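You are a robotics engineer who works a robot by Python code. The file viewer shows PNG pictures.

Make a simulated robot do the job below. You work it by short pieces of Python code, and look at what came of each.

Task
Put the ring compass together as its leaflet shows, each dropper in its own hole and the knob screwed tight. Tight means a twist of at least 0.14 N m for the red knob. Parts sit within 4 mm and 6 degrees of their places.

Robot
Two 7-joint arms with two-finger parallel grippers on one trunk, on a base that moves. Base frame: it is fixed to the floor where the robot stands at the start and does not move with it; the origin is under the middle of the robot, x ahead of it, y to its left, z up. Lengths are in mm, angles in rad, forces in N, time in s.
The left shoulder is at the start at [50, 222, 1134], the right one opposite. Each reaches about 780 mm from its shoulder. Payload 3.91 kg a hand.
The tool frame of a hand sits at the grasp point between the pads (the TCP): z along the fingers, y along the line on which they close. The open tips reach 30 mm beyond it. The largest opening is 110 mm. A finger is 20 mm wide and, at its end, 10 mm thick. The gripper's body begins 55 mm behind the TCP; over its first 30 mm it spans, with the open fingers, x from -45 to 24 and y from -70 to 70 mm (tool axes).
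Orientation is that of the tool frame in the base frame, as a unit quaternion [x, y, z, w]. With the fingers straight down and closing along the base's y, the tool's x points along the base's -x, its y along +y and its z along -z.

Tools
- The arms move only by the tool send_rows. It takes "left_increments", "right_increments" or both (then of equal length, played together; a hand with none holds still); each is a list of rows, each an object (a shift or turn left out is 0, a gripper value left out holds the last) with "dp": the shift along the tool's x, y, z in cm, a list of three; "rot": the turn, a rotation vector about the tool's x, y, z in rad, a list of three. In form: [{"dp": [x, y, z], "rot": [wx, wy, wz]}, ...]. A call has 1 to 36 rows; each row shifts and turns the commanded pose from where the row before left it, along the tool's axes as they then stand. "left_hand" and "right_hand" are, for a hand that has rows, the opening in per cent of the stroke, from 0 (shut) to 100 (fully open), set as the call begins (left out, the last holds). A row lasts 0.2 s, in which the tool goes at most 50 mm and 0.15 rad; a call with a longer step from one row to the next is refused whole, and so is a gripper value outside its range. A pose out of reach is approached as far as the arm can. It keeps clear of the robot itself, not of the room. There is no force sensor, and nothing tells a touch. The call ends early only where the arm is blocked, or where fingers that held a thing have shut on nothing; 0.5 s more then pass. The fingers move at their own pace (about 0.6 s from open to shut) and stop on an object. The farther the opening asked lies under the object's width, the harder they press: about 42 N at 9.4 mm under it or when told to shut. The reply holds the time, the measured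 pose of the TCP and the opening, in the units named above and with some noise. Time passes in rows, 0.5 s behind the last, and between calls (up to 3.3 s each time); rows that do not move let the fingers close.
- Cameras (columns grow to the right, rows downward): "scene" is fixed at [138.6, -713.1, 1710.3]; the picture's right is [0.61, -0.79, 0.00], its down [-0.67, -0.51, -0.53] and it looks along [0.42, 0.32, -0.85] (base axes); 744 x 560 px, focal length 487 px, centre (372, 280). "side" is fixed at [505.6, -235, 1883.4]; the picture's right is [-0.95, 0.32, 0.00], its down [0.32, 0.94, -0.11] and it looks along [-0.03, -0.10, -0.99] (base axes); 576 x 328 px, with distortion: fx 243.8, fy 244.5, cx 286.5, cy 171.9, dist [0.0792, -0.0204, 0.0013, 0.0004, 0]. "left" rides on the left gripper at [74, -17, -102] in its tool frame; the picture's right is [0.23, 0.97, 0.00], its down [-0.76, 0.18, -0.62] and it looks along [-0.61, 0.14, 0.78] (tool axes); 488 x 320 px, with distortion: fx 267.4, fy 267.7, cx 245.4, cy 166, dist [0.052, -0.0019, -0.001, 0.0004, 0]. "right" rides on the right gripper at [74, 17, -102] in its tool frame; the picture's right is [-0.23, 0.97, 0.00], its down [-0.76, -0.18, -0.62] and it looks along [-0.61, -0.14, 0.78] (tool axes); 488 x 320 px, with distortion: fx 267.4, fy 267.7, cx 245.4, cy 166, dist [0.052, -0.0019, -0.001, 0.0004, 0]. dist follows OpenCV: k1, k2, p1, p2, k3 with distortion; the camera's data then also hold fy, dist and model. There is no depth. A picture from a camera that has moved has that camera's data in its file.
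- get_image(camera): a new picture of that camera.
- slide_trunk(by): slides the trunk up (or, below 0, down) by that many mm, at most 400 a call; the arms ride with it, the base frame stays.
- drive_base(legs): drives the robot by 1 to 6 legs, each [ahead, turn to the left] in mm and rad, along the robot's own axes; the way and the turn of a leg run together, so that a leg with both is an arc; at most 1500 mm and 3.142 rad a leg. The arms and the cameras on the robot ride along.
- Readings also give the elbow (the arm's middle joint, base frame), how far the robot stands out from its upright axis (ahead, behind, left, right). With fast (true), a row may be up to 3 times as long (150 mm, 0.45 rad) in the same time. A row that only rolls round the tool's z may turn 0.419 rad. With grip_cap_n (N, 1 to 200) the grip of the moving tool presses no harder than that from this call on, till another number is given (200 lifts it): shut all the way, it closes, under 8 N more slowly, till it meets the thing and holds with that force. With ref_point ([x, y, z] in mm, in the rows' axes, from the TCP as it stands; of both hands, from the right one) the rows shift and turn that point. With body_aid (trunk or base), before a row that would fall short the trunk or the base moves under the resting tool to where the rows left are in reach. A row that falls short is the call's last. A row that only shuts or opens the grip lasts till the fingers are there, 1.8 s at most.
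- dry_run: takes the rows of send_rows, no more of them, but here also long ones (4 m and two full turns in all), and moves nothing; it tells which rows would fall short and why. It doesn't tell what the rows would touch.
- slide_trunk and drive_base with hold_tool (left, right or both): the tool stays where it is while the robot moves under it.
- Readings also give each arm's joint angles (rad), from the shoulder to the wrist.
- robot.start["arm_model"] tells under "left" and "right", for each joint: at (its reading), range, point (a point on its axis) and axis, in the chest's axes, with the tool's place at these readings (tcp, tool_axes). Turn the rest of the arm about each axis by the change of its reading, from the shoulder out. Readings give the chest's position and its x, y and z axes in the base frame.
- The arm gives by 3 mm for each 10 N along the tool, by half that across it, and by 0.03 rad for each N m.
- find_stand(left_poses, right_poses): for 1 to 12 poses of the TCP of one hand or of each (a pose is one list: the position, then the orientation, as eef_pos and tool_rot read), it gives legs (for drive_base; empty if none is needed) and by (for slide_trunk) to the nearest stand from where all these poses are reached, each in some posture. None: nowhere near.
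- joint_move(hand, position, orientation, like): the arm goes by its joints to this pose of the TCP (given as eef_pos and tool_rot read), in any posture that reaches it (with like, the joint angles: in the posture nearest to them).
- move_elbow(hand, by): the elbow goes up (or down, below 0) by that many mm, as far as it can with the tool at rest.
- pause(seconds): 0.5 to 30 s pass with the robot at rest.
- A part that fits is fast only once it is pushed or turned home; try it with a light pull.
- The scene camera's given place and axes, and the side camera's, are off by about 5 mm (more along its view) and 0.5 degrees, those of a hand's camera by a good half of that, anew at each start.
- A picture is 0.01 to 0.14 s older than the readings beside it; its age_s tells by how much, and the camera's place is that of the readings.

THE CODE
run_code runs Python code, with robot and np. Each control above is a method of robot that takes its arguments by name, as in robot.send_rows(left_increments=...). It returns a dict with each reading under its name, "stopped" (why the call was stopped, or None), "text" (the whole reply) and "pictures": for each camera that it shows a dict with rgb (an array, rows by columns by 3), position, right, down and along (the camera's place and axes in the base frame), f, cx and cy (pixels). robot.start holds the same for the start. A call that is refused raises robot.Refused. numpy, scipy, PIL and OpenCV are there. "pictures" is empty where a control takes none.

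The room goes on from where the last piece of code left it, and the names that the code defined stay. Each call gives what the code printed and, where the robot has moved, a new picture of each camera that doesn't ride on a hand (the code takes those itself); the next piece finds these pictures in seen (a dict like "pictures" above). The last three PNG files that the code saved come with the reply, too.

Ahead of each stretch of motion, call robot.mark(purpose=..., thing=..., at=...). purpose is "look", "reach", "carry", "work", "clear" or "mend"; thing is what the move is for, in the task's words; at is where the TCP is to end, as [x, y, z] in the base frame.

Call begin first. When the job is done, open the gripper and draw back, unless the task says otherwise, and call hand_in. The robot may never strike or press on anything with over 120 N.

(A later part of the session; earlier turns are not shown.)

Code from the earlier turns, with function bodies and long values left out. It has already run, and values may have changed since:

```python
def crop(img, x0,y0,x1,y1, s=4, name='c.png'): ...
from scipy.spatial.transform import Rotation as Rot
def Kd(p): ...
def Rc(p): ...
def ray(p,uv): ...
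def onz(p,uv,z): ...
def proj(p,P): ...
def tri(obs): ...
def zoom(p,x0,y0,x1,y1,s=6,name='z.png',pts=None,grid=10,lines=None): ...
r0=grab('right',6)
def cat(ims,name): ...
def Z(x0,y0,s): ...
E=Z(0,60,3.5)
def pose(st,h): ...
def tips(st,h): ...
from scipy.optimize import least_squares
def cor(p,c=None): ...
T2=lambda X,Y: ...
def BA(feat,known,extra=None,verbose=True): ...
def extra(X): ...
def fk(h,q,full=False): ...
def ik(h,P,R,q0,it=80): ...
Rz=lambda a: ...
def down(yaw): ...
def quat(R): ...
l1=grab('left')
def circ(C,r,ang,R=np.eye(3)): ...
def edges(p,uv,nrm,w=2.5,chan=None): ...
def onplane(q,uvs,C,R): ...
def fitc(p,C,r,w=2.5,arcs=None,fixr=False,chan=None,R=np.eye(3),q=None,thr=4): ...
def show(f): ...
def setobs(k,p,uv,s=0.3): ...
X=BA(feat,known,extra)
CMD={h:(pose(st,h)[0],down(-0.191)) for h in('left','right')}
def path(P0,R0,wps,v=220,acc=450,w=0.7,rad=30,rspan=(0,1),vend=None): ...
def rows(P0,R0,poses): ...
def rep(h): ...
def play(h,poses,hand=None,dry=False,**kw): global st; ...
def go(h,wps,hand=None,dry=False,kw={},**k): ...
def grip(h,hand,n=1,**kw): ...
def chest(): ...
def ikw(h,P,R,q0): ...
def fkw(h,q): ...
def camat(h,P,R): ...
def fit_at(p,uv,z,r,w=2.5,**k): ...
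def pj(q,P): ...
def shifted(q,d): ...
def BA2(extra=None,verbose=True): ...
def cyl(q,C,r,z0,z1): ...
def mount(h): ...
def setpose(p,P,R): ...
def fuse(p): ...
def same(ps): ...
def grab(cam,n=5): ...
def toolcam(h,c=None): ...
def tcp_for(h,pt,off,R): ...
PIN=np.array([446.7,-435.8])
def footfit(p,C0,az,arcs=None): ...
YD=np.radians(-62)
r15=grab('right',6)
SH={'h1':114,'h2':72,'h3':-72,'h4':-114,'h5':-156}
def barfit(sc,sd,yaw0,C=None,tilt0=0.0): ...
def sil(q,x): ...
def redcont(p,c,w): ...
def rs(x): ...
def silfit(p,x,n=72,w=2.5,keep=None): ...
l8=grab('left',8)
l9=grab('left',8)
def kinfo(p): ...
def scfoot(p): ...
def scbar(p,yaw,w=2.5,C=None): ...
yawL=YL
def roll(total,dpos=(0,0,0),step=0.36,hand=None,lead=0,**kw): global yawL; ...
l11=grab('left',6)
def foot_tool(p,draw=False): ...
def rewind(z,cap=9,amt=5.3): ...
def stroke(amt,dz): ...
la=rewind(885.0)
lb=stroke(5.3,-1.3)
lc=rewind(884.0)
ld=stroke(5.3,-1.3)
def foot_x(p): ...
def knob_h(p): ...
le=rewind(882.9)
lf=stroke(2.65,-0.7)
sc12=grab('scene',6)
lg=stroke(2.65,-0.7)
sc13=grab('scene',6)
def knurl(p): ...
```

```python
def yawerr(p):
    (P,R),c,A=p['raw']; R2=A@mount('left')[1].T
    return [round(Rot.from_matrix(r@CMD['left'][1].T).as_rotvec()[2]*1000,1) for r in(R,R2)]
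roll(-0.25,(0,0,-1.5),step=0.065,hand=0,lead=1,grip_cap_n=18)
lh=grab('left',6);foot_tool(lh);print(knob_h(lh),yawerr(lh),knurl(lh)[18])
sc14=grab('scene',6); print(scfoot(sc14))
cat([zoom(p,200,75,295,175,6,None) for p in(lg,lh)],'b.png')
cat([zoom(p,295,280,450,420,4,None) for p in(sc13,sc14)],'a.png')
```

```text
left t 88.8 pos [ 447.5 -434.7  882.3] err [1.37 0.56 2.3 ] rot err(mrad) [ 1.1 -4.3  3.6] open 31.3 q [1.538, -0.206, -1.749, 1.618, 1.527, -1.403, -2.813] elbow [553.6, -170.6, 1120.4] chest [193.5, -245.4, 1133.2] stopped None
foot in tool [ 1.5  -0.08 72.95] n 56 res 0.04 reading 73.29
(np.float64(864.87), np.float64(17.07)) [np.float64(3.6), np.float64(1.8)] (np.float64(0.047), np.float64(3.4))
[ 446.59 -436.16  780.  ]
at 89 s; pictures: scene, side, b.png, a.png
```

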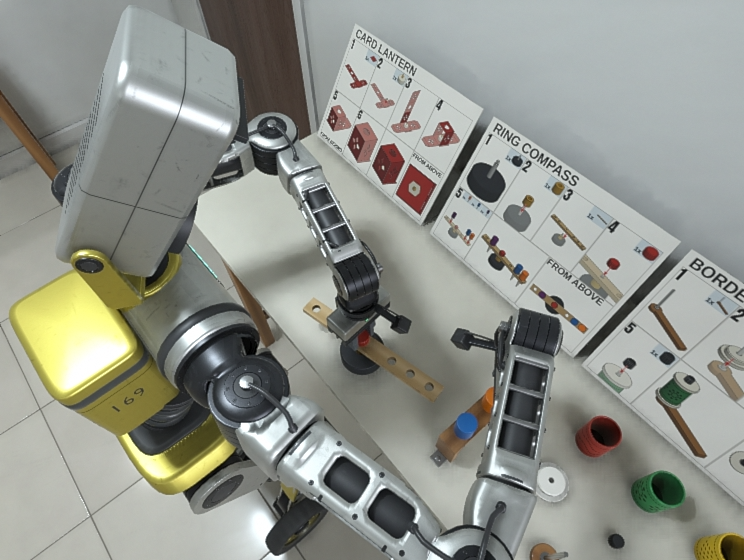

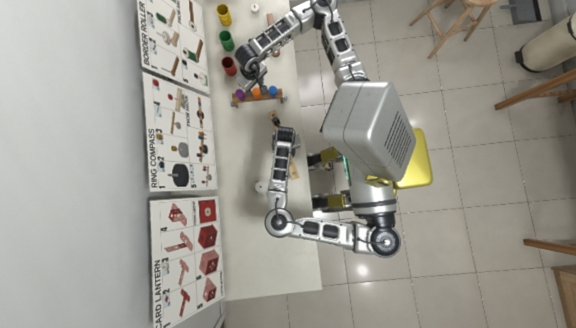

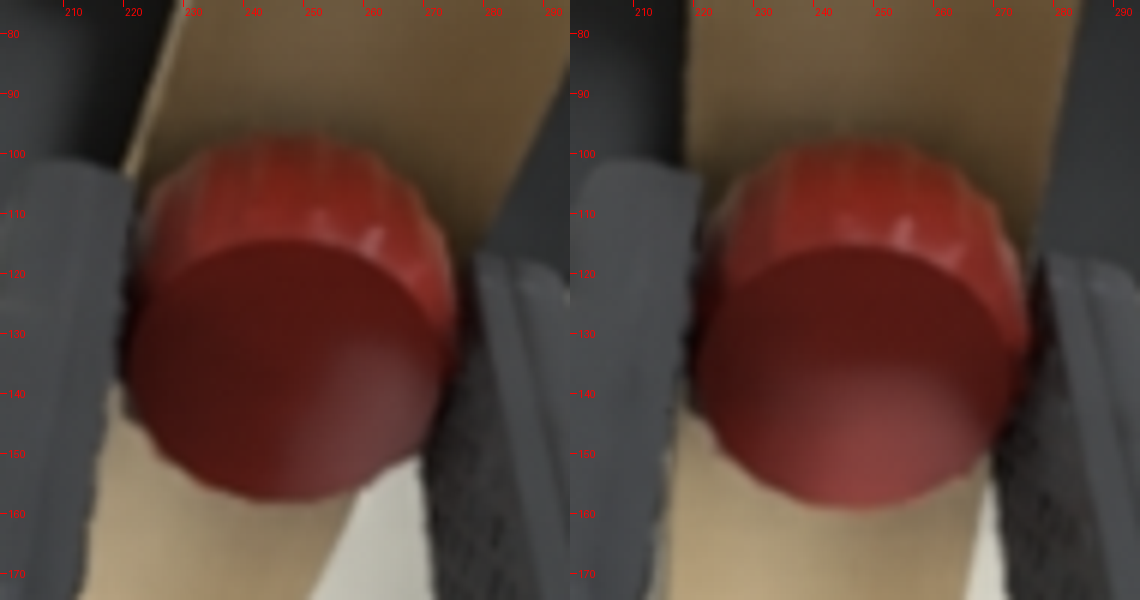

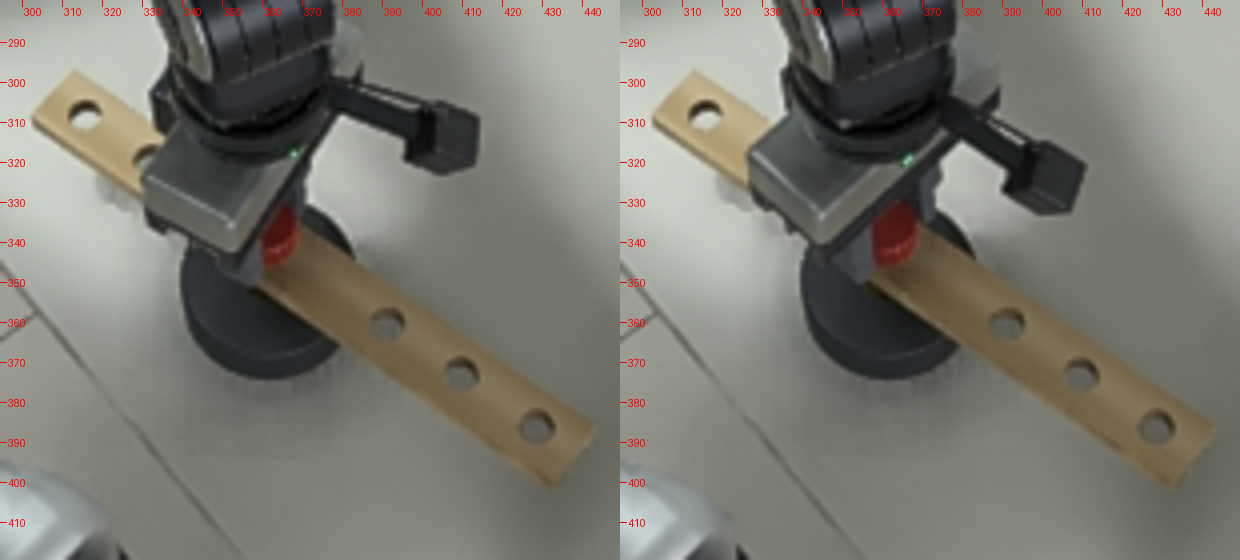

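```python
li=rewind(882.4,cap=36,amt=1.3); print(knob_h(li),yawerr(li),knurl(li)[18])
sc15=grab('scene',6)
roll(-0.18,(0,0,-2.0),step=0.06)
lj=grab('left',6);foot_tool(lj);print(knob_h(lj),yawerr(lj),knurl(lj)[18])
sc16=grab('scene',6); print(scfoot(sc16))
cat([zoom(p,200,75,295,175,6,None) for p in(li,lj)],'b.png')
cat([zoom(p,295,280,450,420,4,None) for p in(sc15,sc16)],'a.png')
```

```text
left t 90.6 pos [ 447.5 -436.   882.6] err [ 1.37 -0.74  0.2 ] rot err(mrad) [ 2.  -0.4  0.8] open 46.3 q [1.527, -0.206, -1.738, 1.614, 1.52, -1.415, -1.518] elbow [550.3, -171.5, 1113.3] chest [193.5, -245.6, 1133.0] stopped None
left t 92.0 pos [ 447.5 -436.2  881.4] err [ 1.37 -0.94 -1.  ] rot err(mrad) [-0.4 -2.   0.8] open 30.3 q [1.527, -0.204, -1.738, 1.616, 1.518, -1.414, -1.518] elbow [550.3, -171.5, 1113.3] chest [193.5, -246.0, 1133.0] stopped None
foot in tool [ 3.69  0.69 66.92] n 26 res 0.06 reading 72.53
(np.float64(862.67), np.float64(13.25)) [np.float64(0.8), np.float64(-0.7)] (np.float64(0.063), np.float64(-2.7))
left t 93.0 pos [ 448.  -435.4  882.1] err [ 1.87 -0.14  1.7 ] rot err(mrad) [-1.3  2.5 20.7] open 30.3 q [1.525, -0.202, -1.737, 1.616, 1.518, -1.412, -1.681] elbow [552.0, -171.7, 1117.1] chest [195.2, -246.7, 1133.3] stopped None
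foot in tool [ 0.43 -0.29 72.28] n 29 res 0.05 reading 73.12
(np.float64(864.45), np.float64(16.83)) [np.float64(20.7), np.float64(19.1)] (np.float64(0.071), np.float64(-7.6))
[ 446.66 -435.63  780.  ]
at 93 s; pictures: scene, side, b.png, a.png
```

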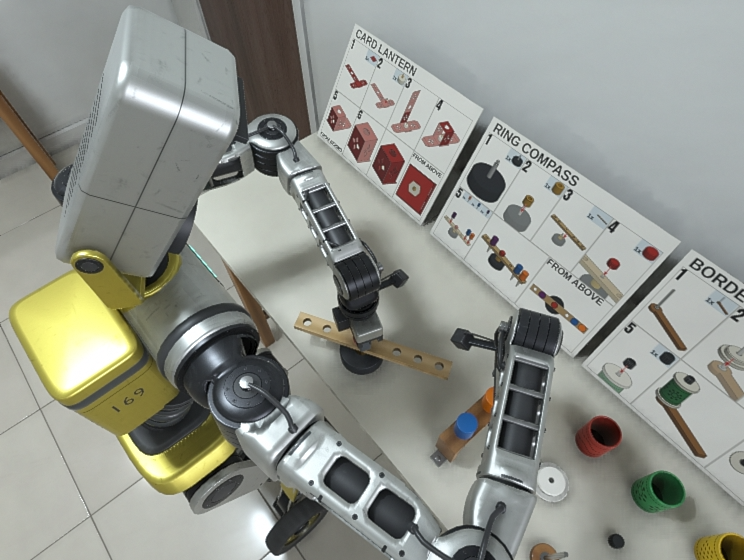

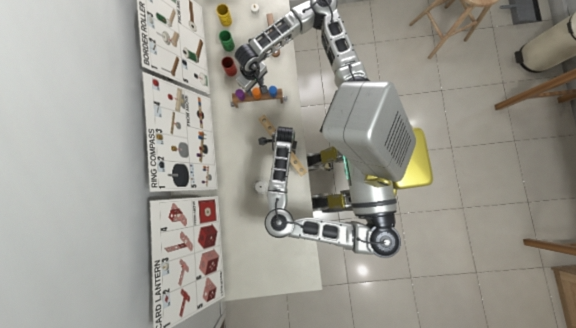

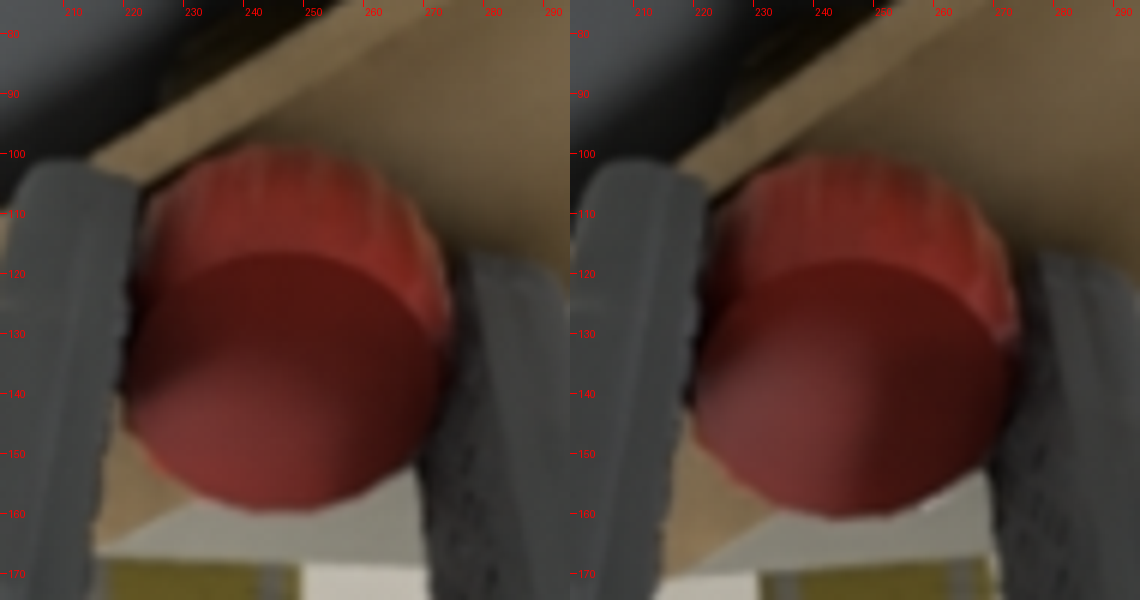

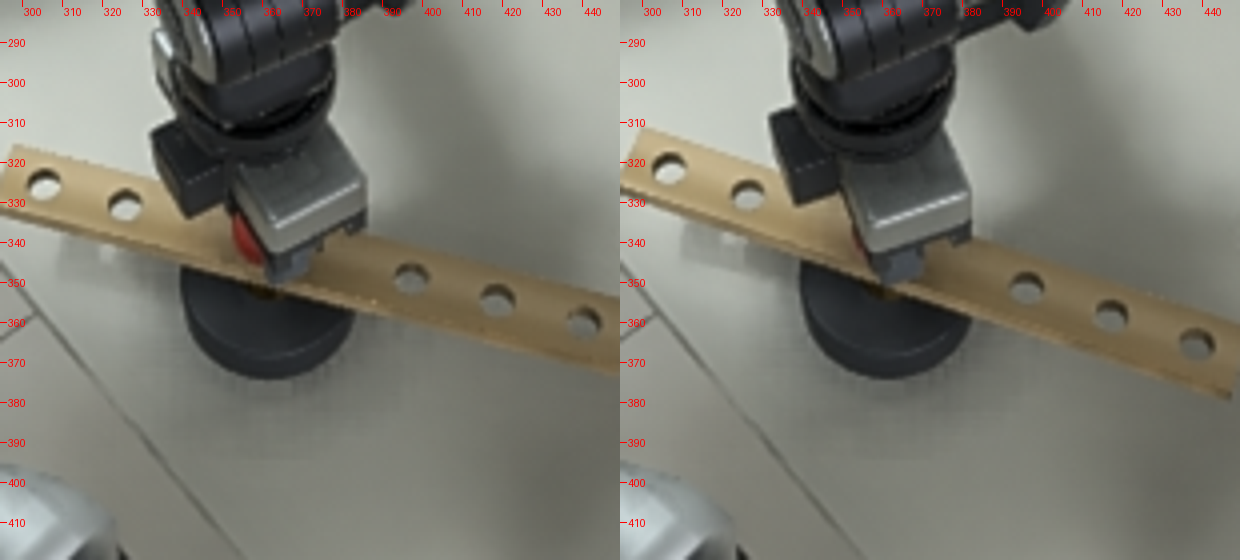

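```python
PK=np.array([580,-150,1000.]); Pc=CMD['left'][0].copy(); Rk=CMD['left'][1]
ps=[(Pc+[0,0,2.5],Rk),(Pc+[0,0,3.5],Rk)]
ps+=path(*ps[-1],[[Pc[0],Pc[1],965],(PK,down(yawL+0.5))],v=200,rad=55,rspan=(.2,1))
play('left',ps,dry=True)
robot.mark(purpose='clear',thing='red knob',at=PK.tolist())
play('left',ps,hand=55)
sc17=grab('scene',10); sd17=grab('side',10); l13=grab('left',6); r16=grab('right',8); rep('right')
zoom(sc17,285,290,465,400,7,'a.png');zoom(sd17,245,105,325,190,8,'b.png');zoom(l13,0,0,488,260,2,'c.png',grid=20)
```

```text
14 every row is in reach
left t 96.2 pos [ 581.3 -151.  1000.2] err [ 1.3 -1.   0.2] rot err(mrad) [-2.   0.1 -2.5] open 60.2 q [1.73, 0.862, -1.539, 2.122, 1.737, -1.642, -1.763] elbow [530.9, 130.5, 1167.2] chest [194.7, -247.0, 1132.9] stopped None
right t 96.2 pos [ 485.  -698.5  940.7] err [-1.84  0.49 -1.3 ] rot err(mrad) [2.7 0.7 2.6] open 54.5 q [1.447, 1.428, -1.438, 1.944, -1.581, 1.587, -1.737] elbow [205.4, -774.9, 1127.3] chest [194.7, -247.0, 1132.9] stopped None
at 96 s; pictures: scene, side, a.png, b.png, c.png
```

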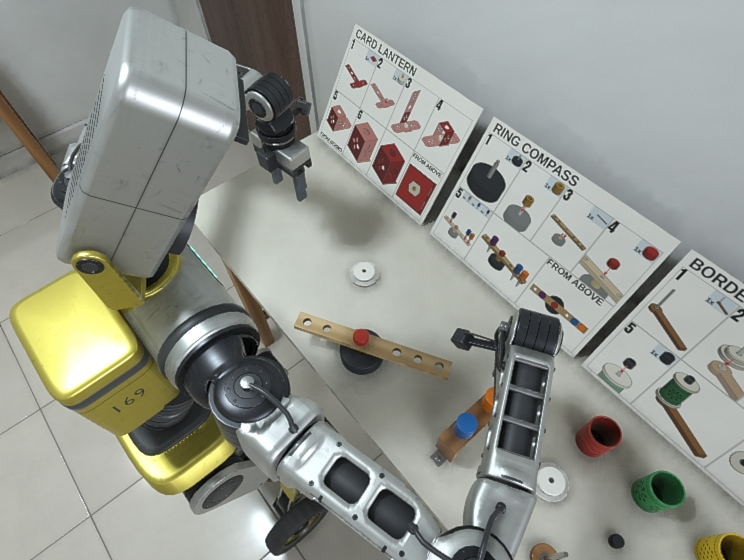

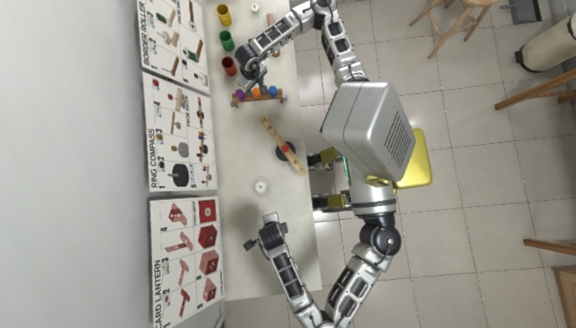

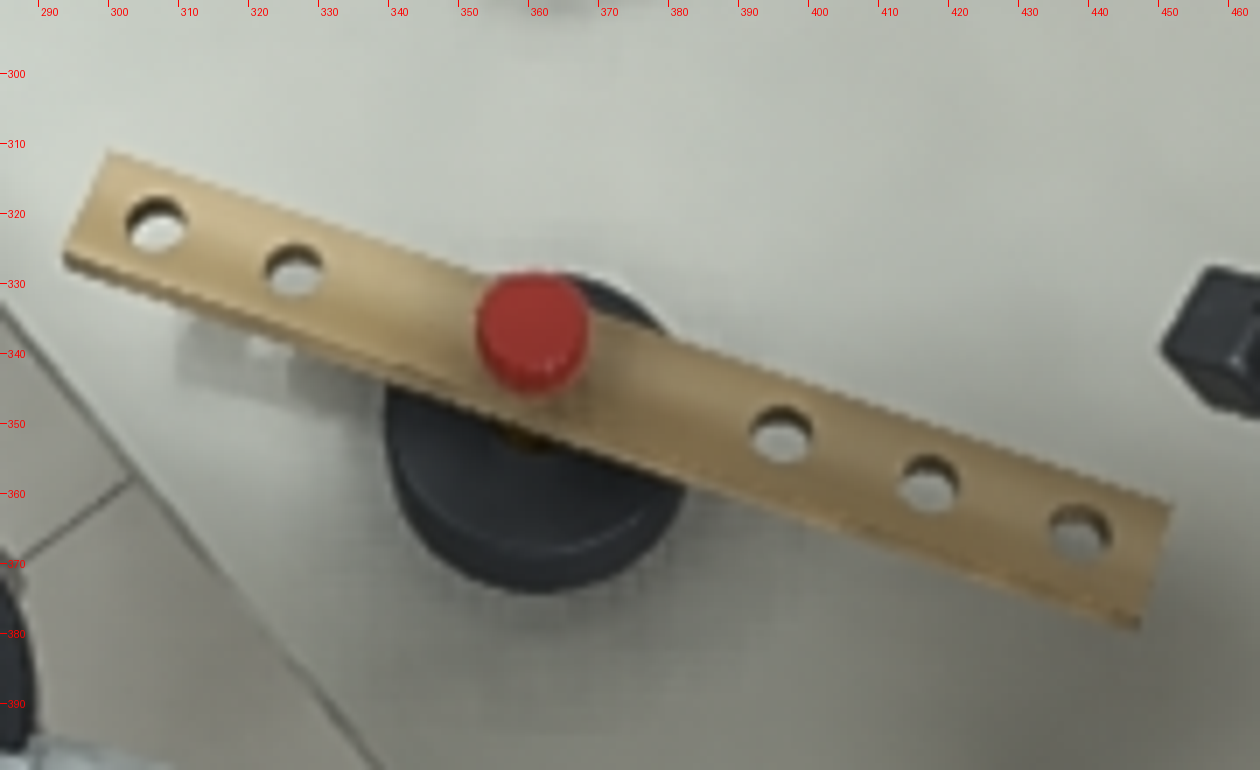

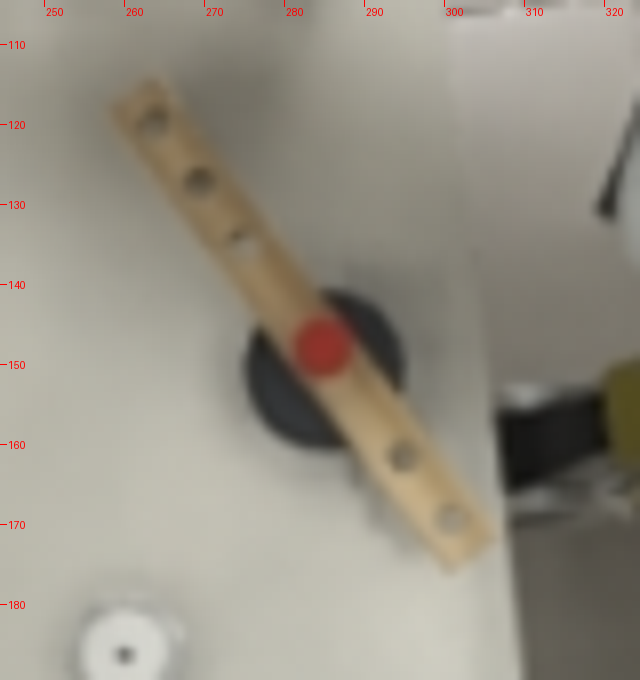

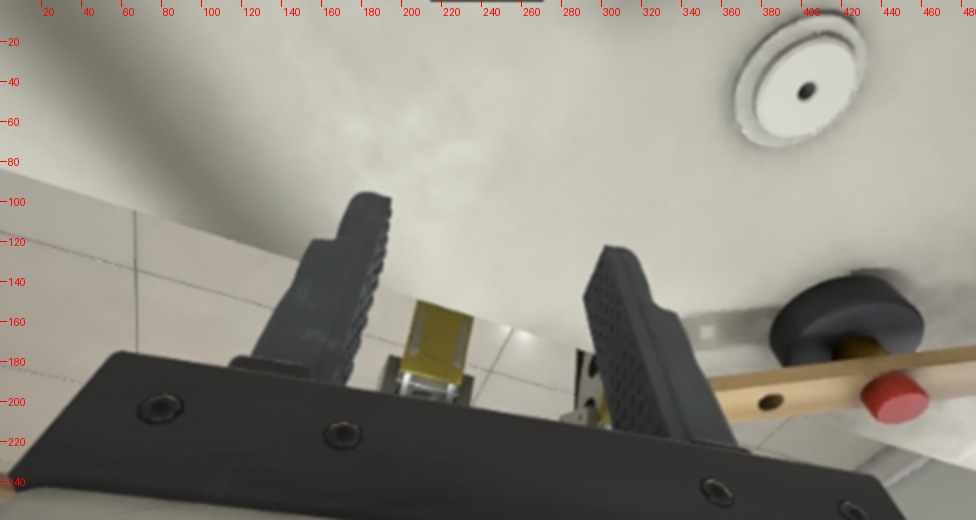

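```python
A7=Z(285,290,7);B7=Z(245,105,8)
man={'h1':(A7(157,224),B7(451,517)),'h2':(A7(294,271),B7(404,456)),'h3':(A7(781,434),None),'h4':(A7(929,484),B7(200,181)),'h5':(A7(1080,534),B7(154,120))}
ptsb=lambda x:{k:np.array([x[0],x[1],847.8])-s*np.array([np.cos(x[2])*np.cos(x[3]),np.sin(x[2])*np.cos(x[3]),-np.sin(x[3])]) for k,s in SH.items()}
def rb(x):
    P=ptsb(x); r=[]
    for k,(a,b) in man.items():
        r.append(proj(cor(sc17),P[k])[0]-a)
        if b is not None: r.append(proj(cor(sd17),P[k])[0]-b)
    return np.concatenate(r)
s=least_squares(rb,[*PIN,-1.25,0]);print(s.x[:2],np.degrees(s.x[2:]),np.abs(s.fun).max());Hs=ptsb(s.x);print(Hs)
same([r15,r16])
for k in('orange','blue'):
    f=fitc(r16,X[k],17.3,4);print(k,show(f),X[k])
    for h in(36,40,44): print(h,show(fitc(r16,f['C']-[0,0,h],f['r'],3,arcs=[(60,150)] if k=='orange' else [(20,90)],fixr=True)))
o,v=ray(cor(r0),E(384,262)); t=(X['blue'][:2]-o[:2])@v[:2]/(v[:2]@v[:2]); print('tip',o+t*v)
zoom(r0,60,95,140,185,10,'a.png',lines=[proj(cor(r0),[X['blue'],[*X['blue'][:2],780]])]);zoom(l1,20,100,100,165,12,'b.png')
```

```text
[ 446.23 -435.96] [-72.56   0.9 ] 0.4270038385398607
{'h1': array([ 412.07, -327.22,  849.59]), 'h2': array([ 424.65, -367.28,  848.93]), 'h3': array([ 467.81, -504.64,  846.67]), 'h4': array([ 480.4 , -544.71,  846.01]), 'h5': array([ 492.99, -584.77,  845.35])}
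orange C=[ 487.43 -698.05  889.44] r=17.11 rms=0.13 n=67 [ 487.24 -698.99  889.44]
36 C=[ 487.19 -697.13  853.44] r=17.11 rms=0.13 n=18
40 C=[ 487.57 -698.27  849.44] r=17.11 rms=0.07 n=18
44 C=[ 487.98 -699.4   845.44] r=17.11 rms=0.07 n=18
blue C=[ 418.61 -683.28  889.44] r=16.95 rms=0.13 n=70 [ 418.85 -683.84  889.44]
36 C=[ 419.55 -682.03  853.44] r=16.95 rms=0.06 n=14
40 C=[ 418.81 -682.95  849.44] r=16.95 rms=0.06 n=14
44 C=[ 418.05 -683.86  845.44] r=16.95 rms=0.01 n=14
tip [ 419.28 -683.55  786.96]
at 96 s; pictures: a.png, b.png
```

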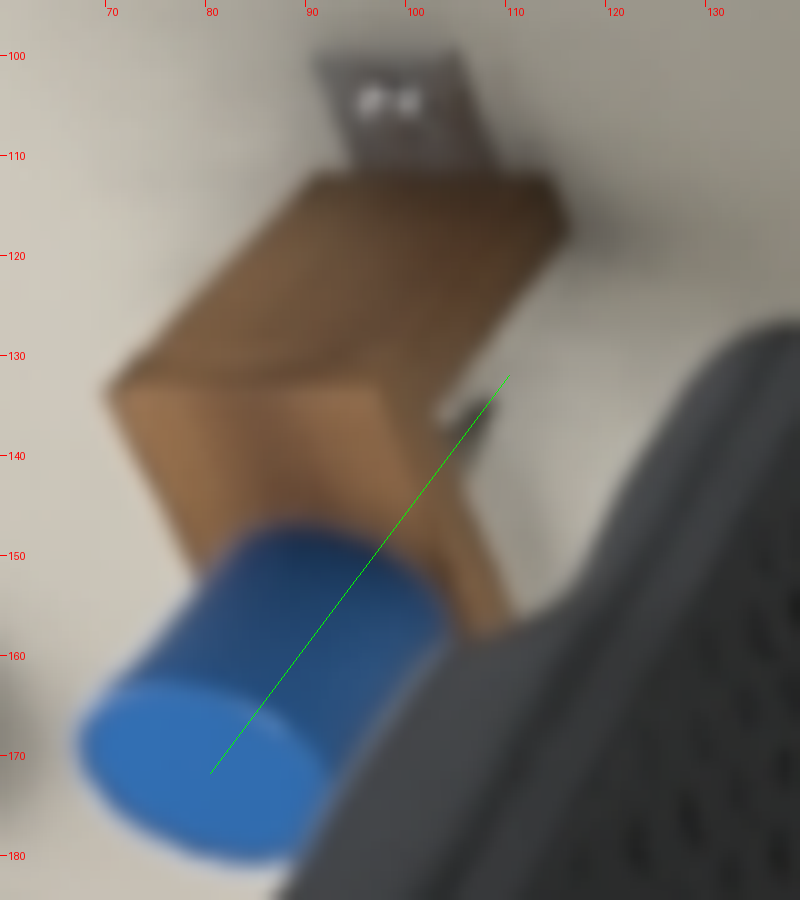

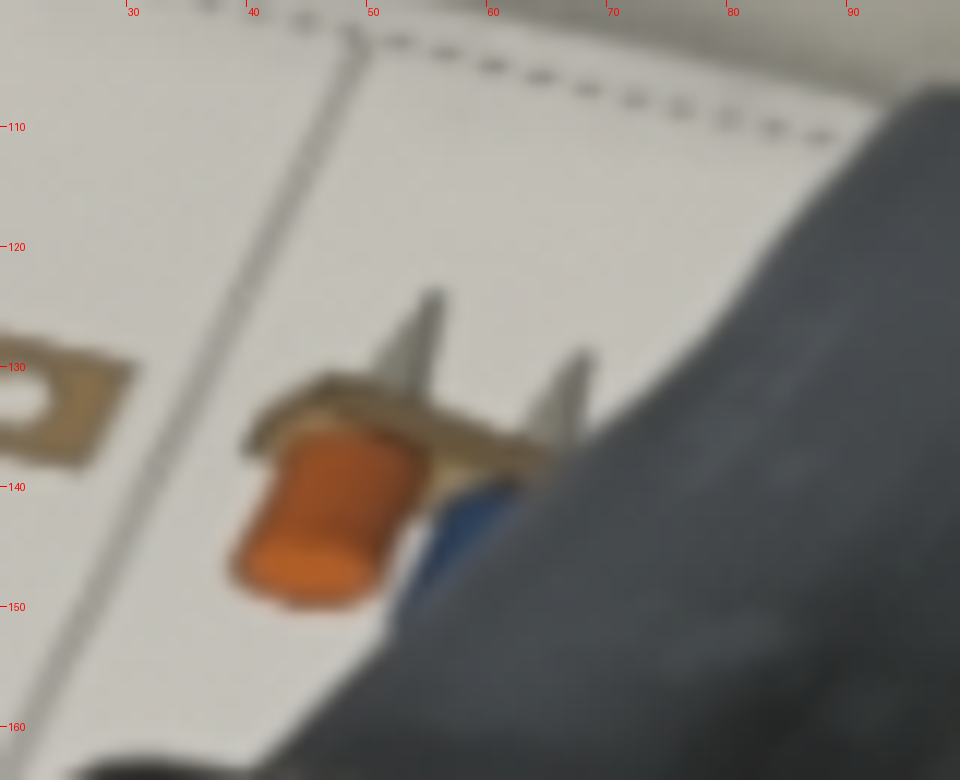

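```python
GO=np.array([487.8,-698.3,889.])
robot.mark(purpose='reach',thing='orange dropper',at=GO.tolist())
go('right',[(GO,down(YD))],v=110,acc=300)
r17=grab('right',6)
def bulb(p,C,w=5):
    f=fitc(p,C,17.1,w); P,R=pose(p['st'],'right'); print(show(f),'in tool',R.T@(f['C']-P)); return f
f=bulb(r17,X['orange'])
zoom(r17,0,0,488,260,2.5,'a.png',pts=f['e'],grid=20)
```

```text
right t 97.6 pos [ 487.7 -699.7  888.2] err [-0.1 -1.4 -0.8] rot err(mrad) [2.7 0.7 2.6] open 54.5 q [1.337, 1.405, -1.496, 1.916, -1.658, 1.438, -1.737] elbow [212.2, -768.5, 1116.3] chest [194.8, -247.0, 1132.9] stopped None
C=[ 487.24 -699.61  889.44] r=17.29 rms=0.08 n=61 in tool [ 0.03 -0.61 -0.94]
at 98 s; pictures: scene, side, a.png
```

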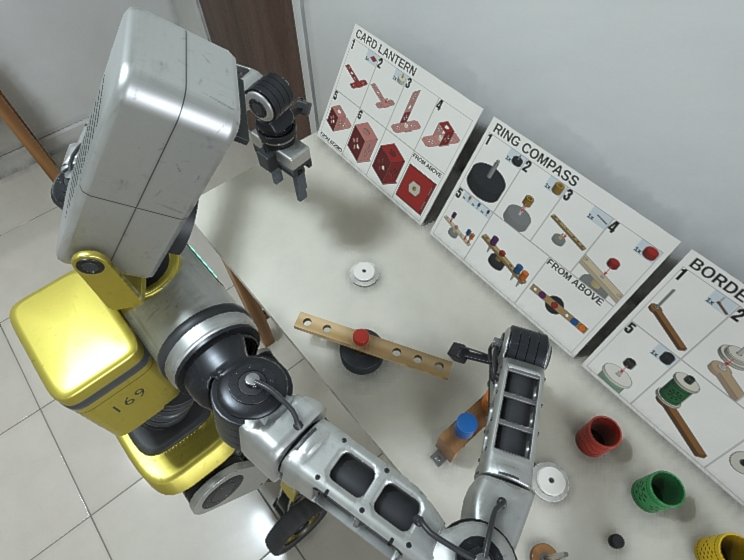

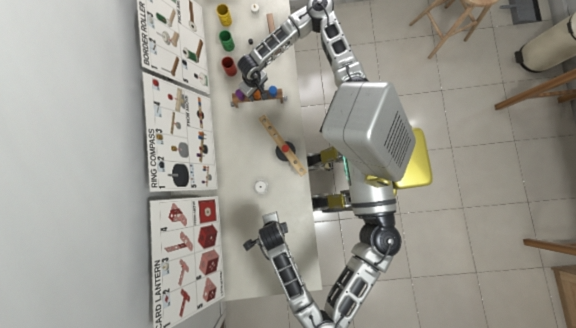

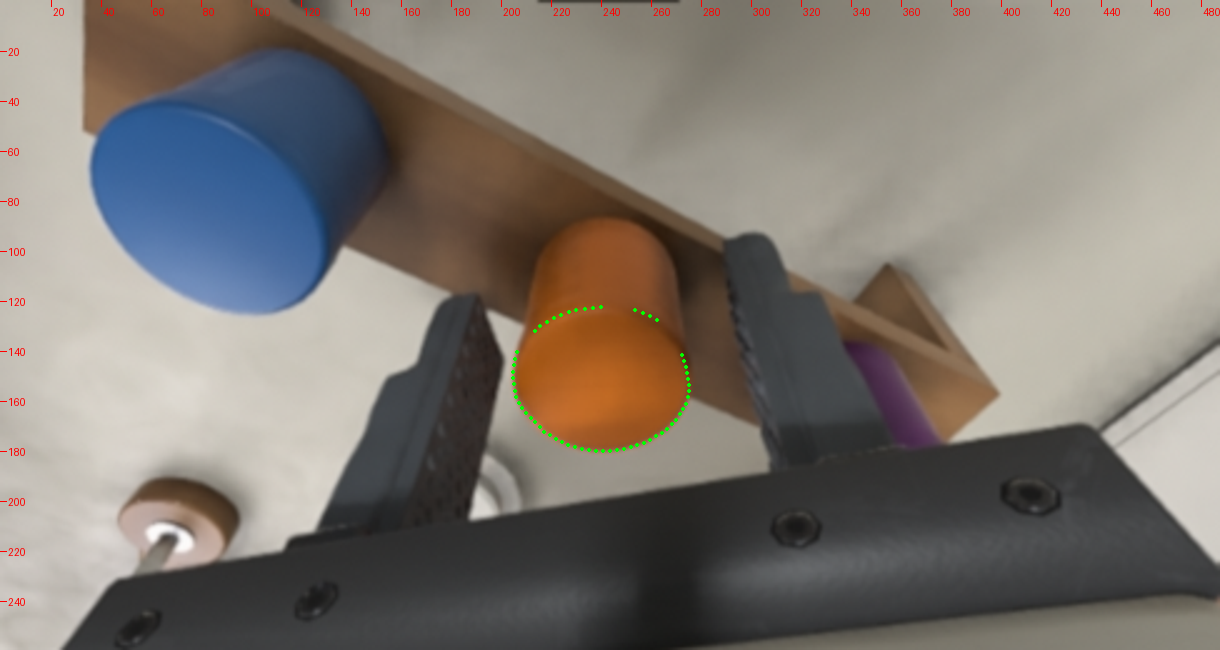

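```python
T5=np.array([Hs['h5'][0],Hs['h5'][1],960.])
ps=path(*CMD['right'],[[GO[0],GO[1],982],[T5[0],T5[1],982],(T5,down(YD))],v=150,acc=300,rad=32)
play('right',ps+[(T5-[0,0,75],down(YD))],dry=True)
grip('right',0,n=3,grip_cap_n=15)
robot.mark(purpose='carry',thing='orange dropper',at=[T5[0],T5[1],884])
play('right',ps)
r18=grab('right',8);q=cor(r18);P,R=pose(r18['st'],'right')
zoom(r18,130,0,360,200,5,'a.png',lines=sum([cyl(q,Hs[k],8.2,Hs[k][2],Hs[k][2]) for k in('h4','h5')],[]),pts=proj(q,P+R@[0,0,101]),grid=20)
```

```text
11 every row is in reach
right t 99.8 pos [ 487.5 -699.8  888.5] err [-0.3 -1.5 -0.5] rot err(mrad) [2.7 0.7 2.6] open 34.0 q [1.337, 1.407, -1.494, 1.918, -1.658, 1.44, -1.737] elbow [212.3, -772.1, 1118.8] chest [194.8, -247.0, 1132.9] stopped None
right t 102.1 pos [ 493.1 -583.2  961.6] err [0.11 1.57 1.6 ] rot err(mrad) [2.1 3.4 2.6] open 34.0 q [1.497, 1.213, -1.421, 2.154, -1.546, 1.653, -1.311] elbow [268.7, -763.8, 1126.7] chest [194.5, -245.6, 1133.2] stopped None
at 102 s; pictures: scene, side, a.png
```

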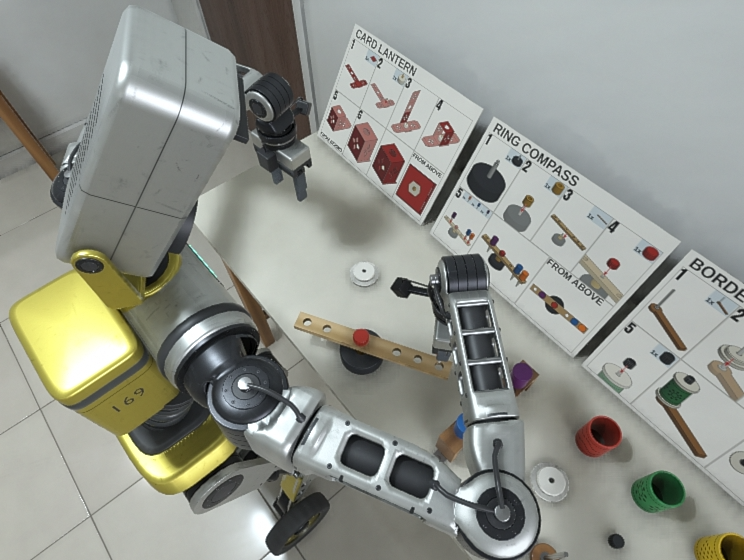

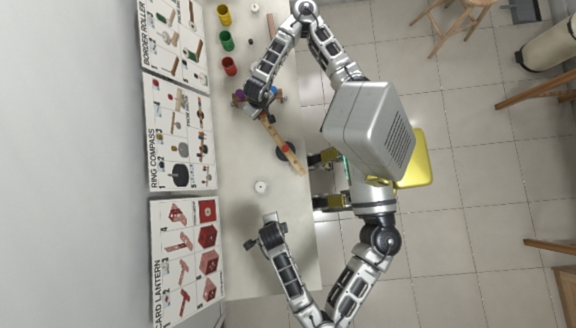

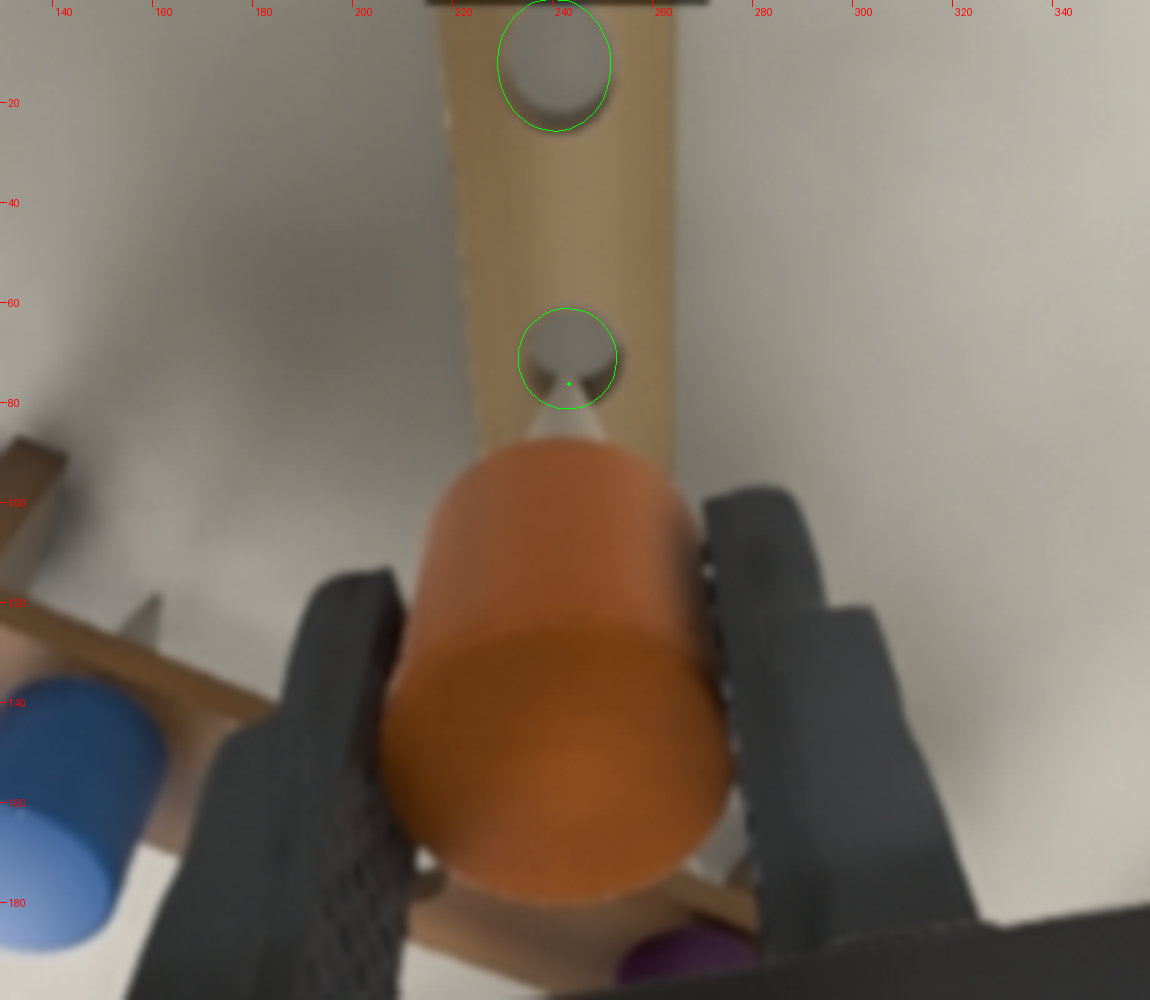

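```python
T5b=np.array([T5[0]+0.3,T5[1]-0.9,884.8])
go('right',[[T5b[0],T5b[1],950],(T5b,down(YD))],v=60,acc=110,rad=4)
r19=grab('right',8);q=cor(r19);P,R=pose(r19['st'],'right'); f=bulb(r19,P+[0,0,1],3)
sc18=grab('scene',6); print(scfoot(sc18))
for p in(r18,r19): print(show(fitc(p,Hs['h4'],8.2,3,arcs=[(200,380)],fixr=True,chan=[1,0,0])))
zoom(r19,130,0,360,200,4,'a.png',lines=sum([cyl(q,Hs[k],8.2,Hs[k][2],Hs[k][2]) for k in('h4',)],[]),grid=20)
cat([zoom(p,290,290,460,400,4,None) for p in(sc17,sc18)],'b.png')
```

```text
right t 104.2 pos [ 493.7 -586.   885.1] err [ 0.41 -0.33  0.3 ] rot err(mrad) [0.  0.  2.6] open 34.0 q [1.328, 1.206, -1.508, 2.124, -1.728, 1.477, -1.33] elbow [266.7, -761.9, 1105.6] chest [194.5, -245.6, 1133.2] stopped None
C=[ 493.74 -586.01  886.51] r=17.29 rms=0.06 n=63 in tool [-0.01 -0.22 -1.  ]
[ 446.7  -435.63  780.  ]
C=[ 481.1  -545.08  846.01] r=8.20 rms=0.10 n=36
C=[ 480.06 -545.5   846.01] r=8.20 rms=0.08 n=36
at 104 s; pictures: scene, side, a.png, b.png
```

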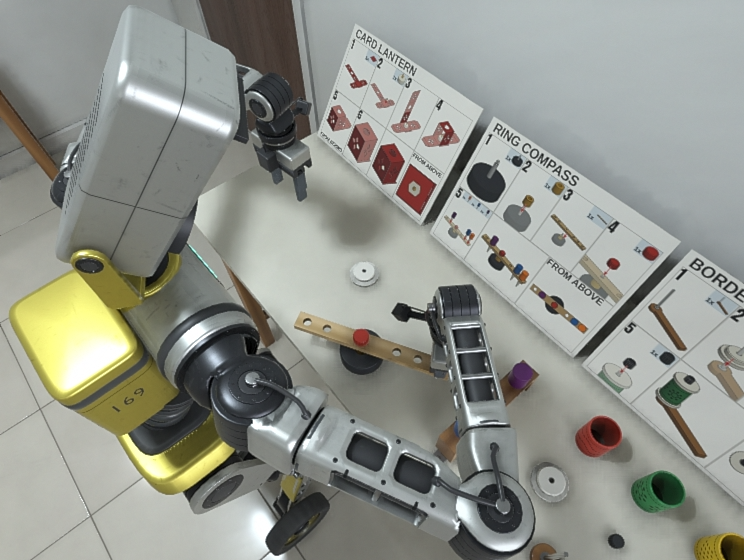

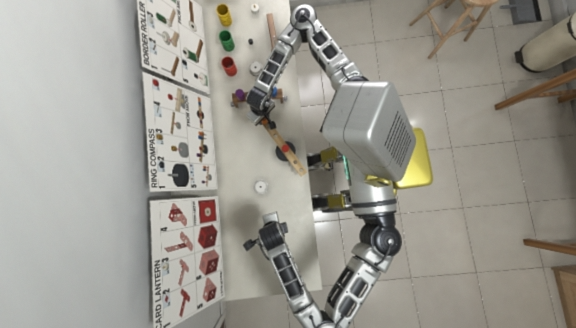

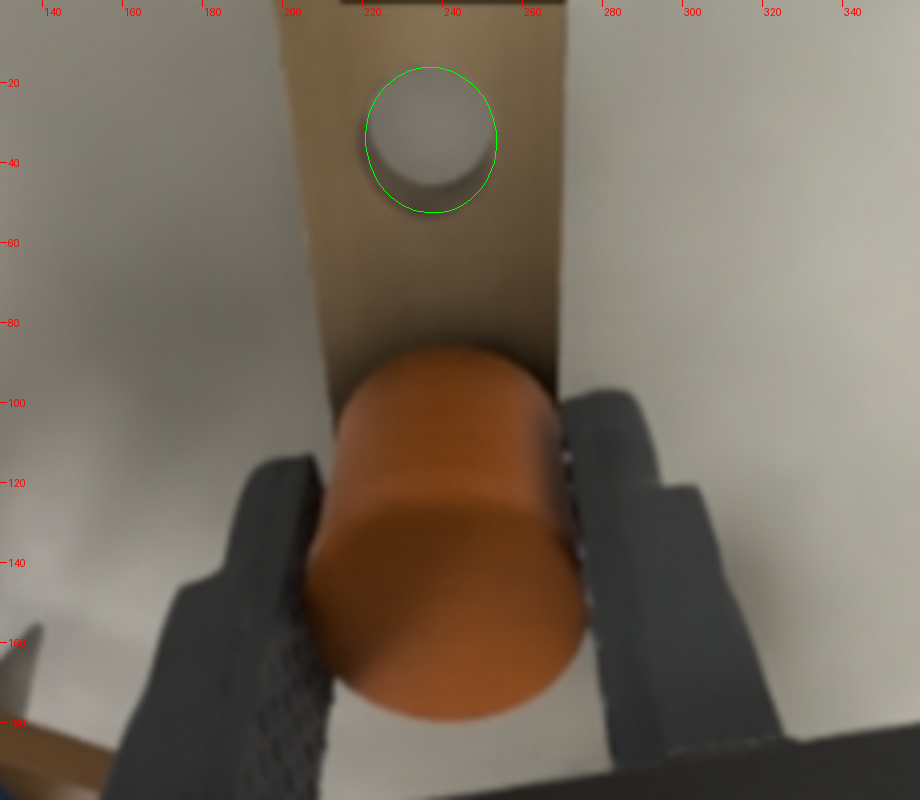

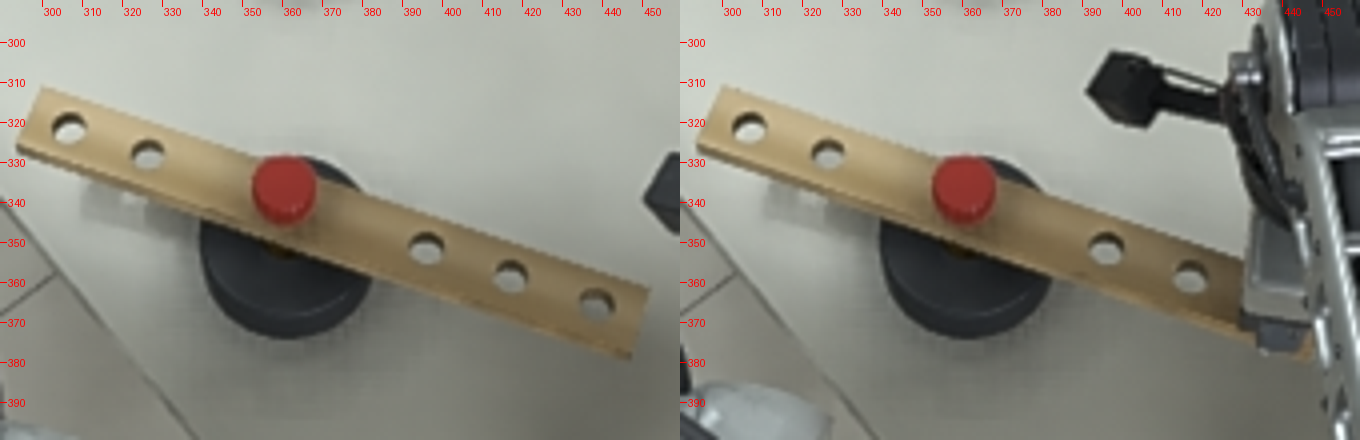

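```python
GB=np.array([419.2,-682.9,889.3]); T4=np.array([480.5,-545.5,960.])
ps=path(*CMD['right'],[[T5b[0],T5b[1],950],[GB[0],GB[1],950],(GB,down(YD))],v=160,acc=350,rad=27)
ps2=path(GB,down(YD),[[GB[0],GB[1],984],[438,-570,990],[T4[0],T4[1],984],(T4,down(YD))],v=150,acc=300,rad=32)
play('right',ps+ps2+[(T4-[0,0,75],down(YD))],dry=True)
robot.mark(purpose='clear',thing='orange dropper',at=[T5b[0],T5b[1],940])
grip('right',50,n=1)
r20=grab('right',6);P,R=pose(r20['st'],'right')
for dz in(1,-1): f=bulb(r20,P+[0,0,dz],4)
robot.mark(purpose='reach',thing='blue dropper',at=GB.tolist())
play('right',ps)
r21=grab('right',6);f=bulb(r21,X['blue'])
sc19=grab('scene',8);sd19=grab('side',8)
cat([zoom(r20,130,0,360,200,2.8,None,grid=20),zoom(r21,130,0,360,200,2.8,None,pts=f['e'],grid=20)],'a.png')
zoom(sc19,285,290,465,400,6,'b.png',pts=proj(cor(sc19),list(Hs.values())))
```

```text
23 every row is in reach
right t 104.8 pos [ 493.8 -586.1  885.1] err [ 0.51 -0.43  0.3 ] rot err(mrad) [ 1.   1.7 -0.1] open 55.2 q [1.328, 1.206, -1.508, 2.124, -1.728, 1.477, -1.33] elbow [266.7, -761.9, 1105.6] chest [194.4, -245.6, 1133.2] stopped None
C=[ 493.63 -585.84  886.51] r=17.19 rms=0.10 n=63 in tool [ 0.32 -0.28 -1.  ]
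C=[ 493.96 -587.25  884.51] r=17.52 rms=0.10 n=63 in tool [-1.08 -0.65  1.  ]
right t 107.2 pos [ 421.  -683.   888.7] err [ 1.8 -0.1 -0.6] rot err(mrad) [ 2.7  0.7 -0.1] open 55.2 q [1.314, 1.62, -1.531, 2.171, -1.681, 1.386, -1.691] elbow [149.4, -766.4, 1133.1] chest [194.4, -245.6, 1133.1] stopped None
C=[ 420.52 -683.75  889.44] r=17.44 rms=0.12 n=67 in tool [-0.59 -0.62 -0.45]
at 107 s; pictures: scene, side, a.png, b.png
```

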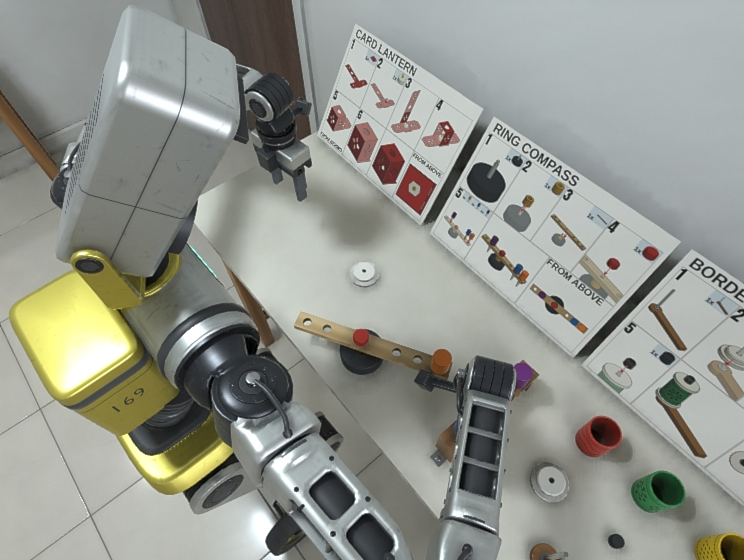

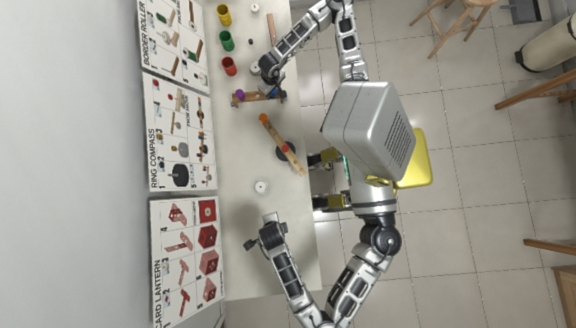

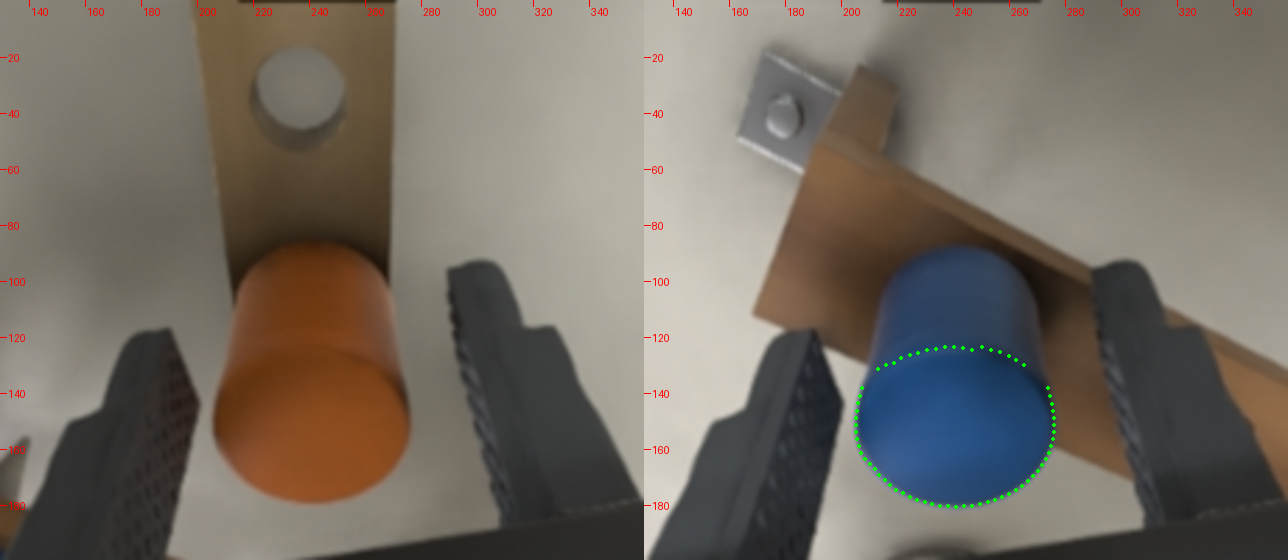

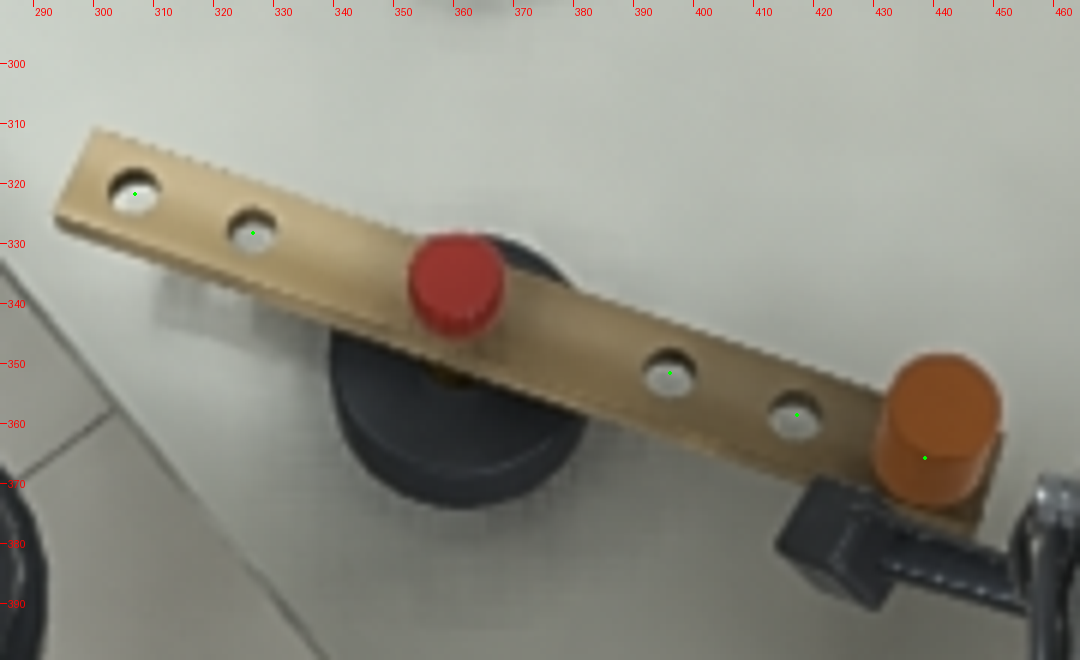

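```python
grip('right',0,n=3,grip_cap_n=15)
T4=np.array([480.0,-545.8,960.])
ps2=path(GB,down(YD),[[GB[0],GB[1],984],[440,-575,992],[T4[0],T4[1],984],(T4,down(YD))],v=150,acc=300,rad=32)
play('right',ps2+[(T4-[0,0,75],down(YD))],dry=True)
robot.mark(purpose='carry',thing='blue dropper',at=[T4[0],T4[1],885])
play('right',ps2)
r22=grab('right',8);q=cor(r22);P,R=pose(r22['st'],'right')
for k in('h3','h4'): print(k,show(fitc(r22,Hs[k],8.2,3,arcs=[(200,255),(315,380)],fixr=True,chan=[1,0,0])),Hs[k])
print(P)
zoom(r22,130,0,360,200,5,'a.png',lines=sum([cyl(q,Hs[k],8.2,Hs[k][2],Hs[k][2]) for k in('h4','h3')],[]),pts=proj(q,P+R@[0,0,101]),grid=20)
```

```text
right t 109.6 pos [ 420.9 -682.9  888.8] err [ 1.7  0.  -0.5] rot err(mrad) [ 2.7  0.7 -0.1] open 33.9 q [1.314, 1.62, -1.529, 2.171, -1.681, 1.388, -1.691] elbow [149.4, -766.4, 1133.1] chest [194.5, -245.6, 1133.1] stopped None
13 every row is in reach
right t 112.3 pos [ 483.2 -547.2  960.7] err [ 3.2 -1.4  0.7] rot err(mrad) [ 2.1  3.4 -0.1] open 33.9 q [1.487, 1.145, -1.412, 2.239, -1.543, 1.656, -1.157] elbow [291.9, -759.2, 1125.9] chest [194.4, -245.6, 1133.3] stopped None
h3 C=[ 469.1  -506.56  846.67] r=8.20 rms=0.14 n=24 [ 467.81 -504.64  846.67]
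h4 C=[ 481.44 -546.5   846.01] r=8.20 rms=0.10 n=24 [ 480.4  -544.71  846.01]
[ 482.98 -546.75  960.72]
at 112 s; pictures: scene, side, a.png
```

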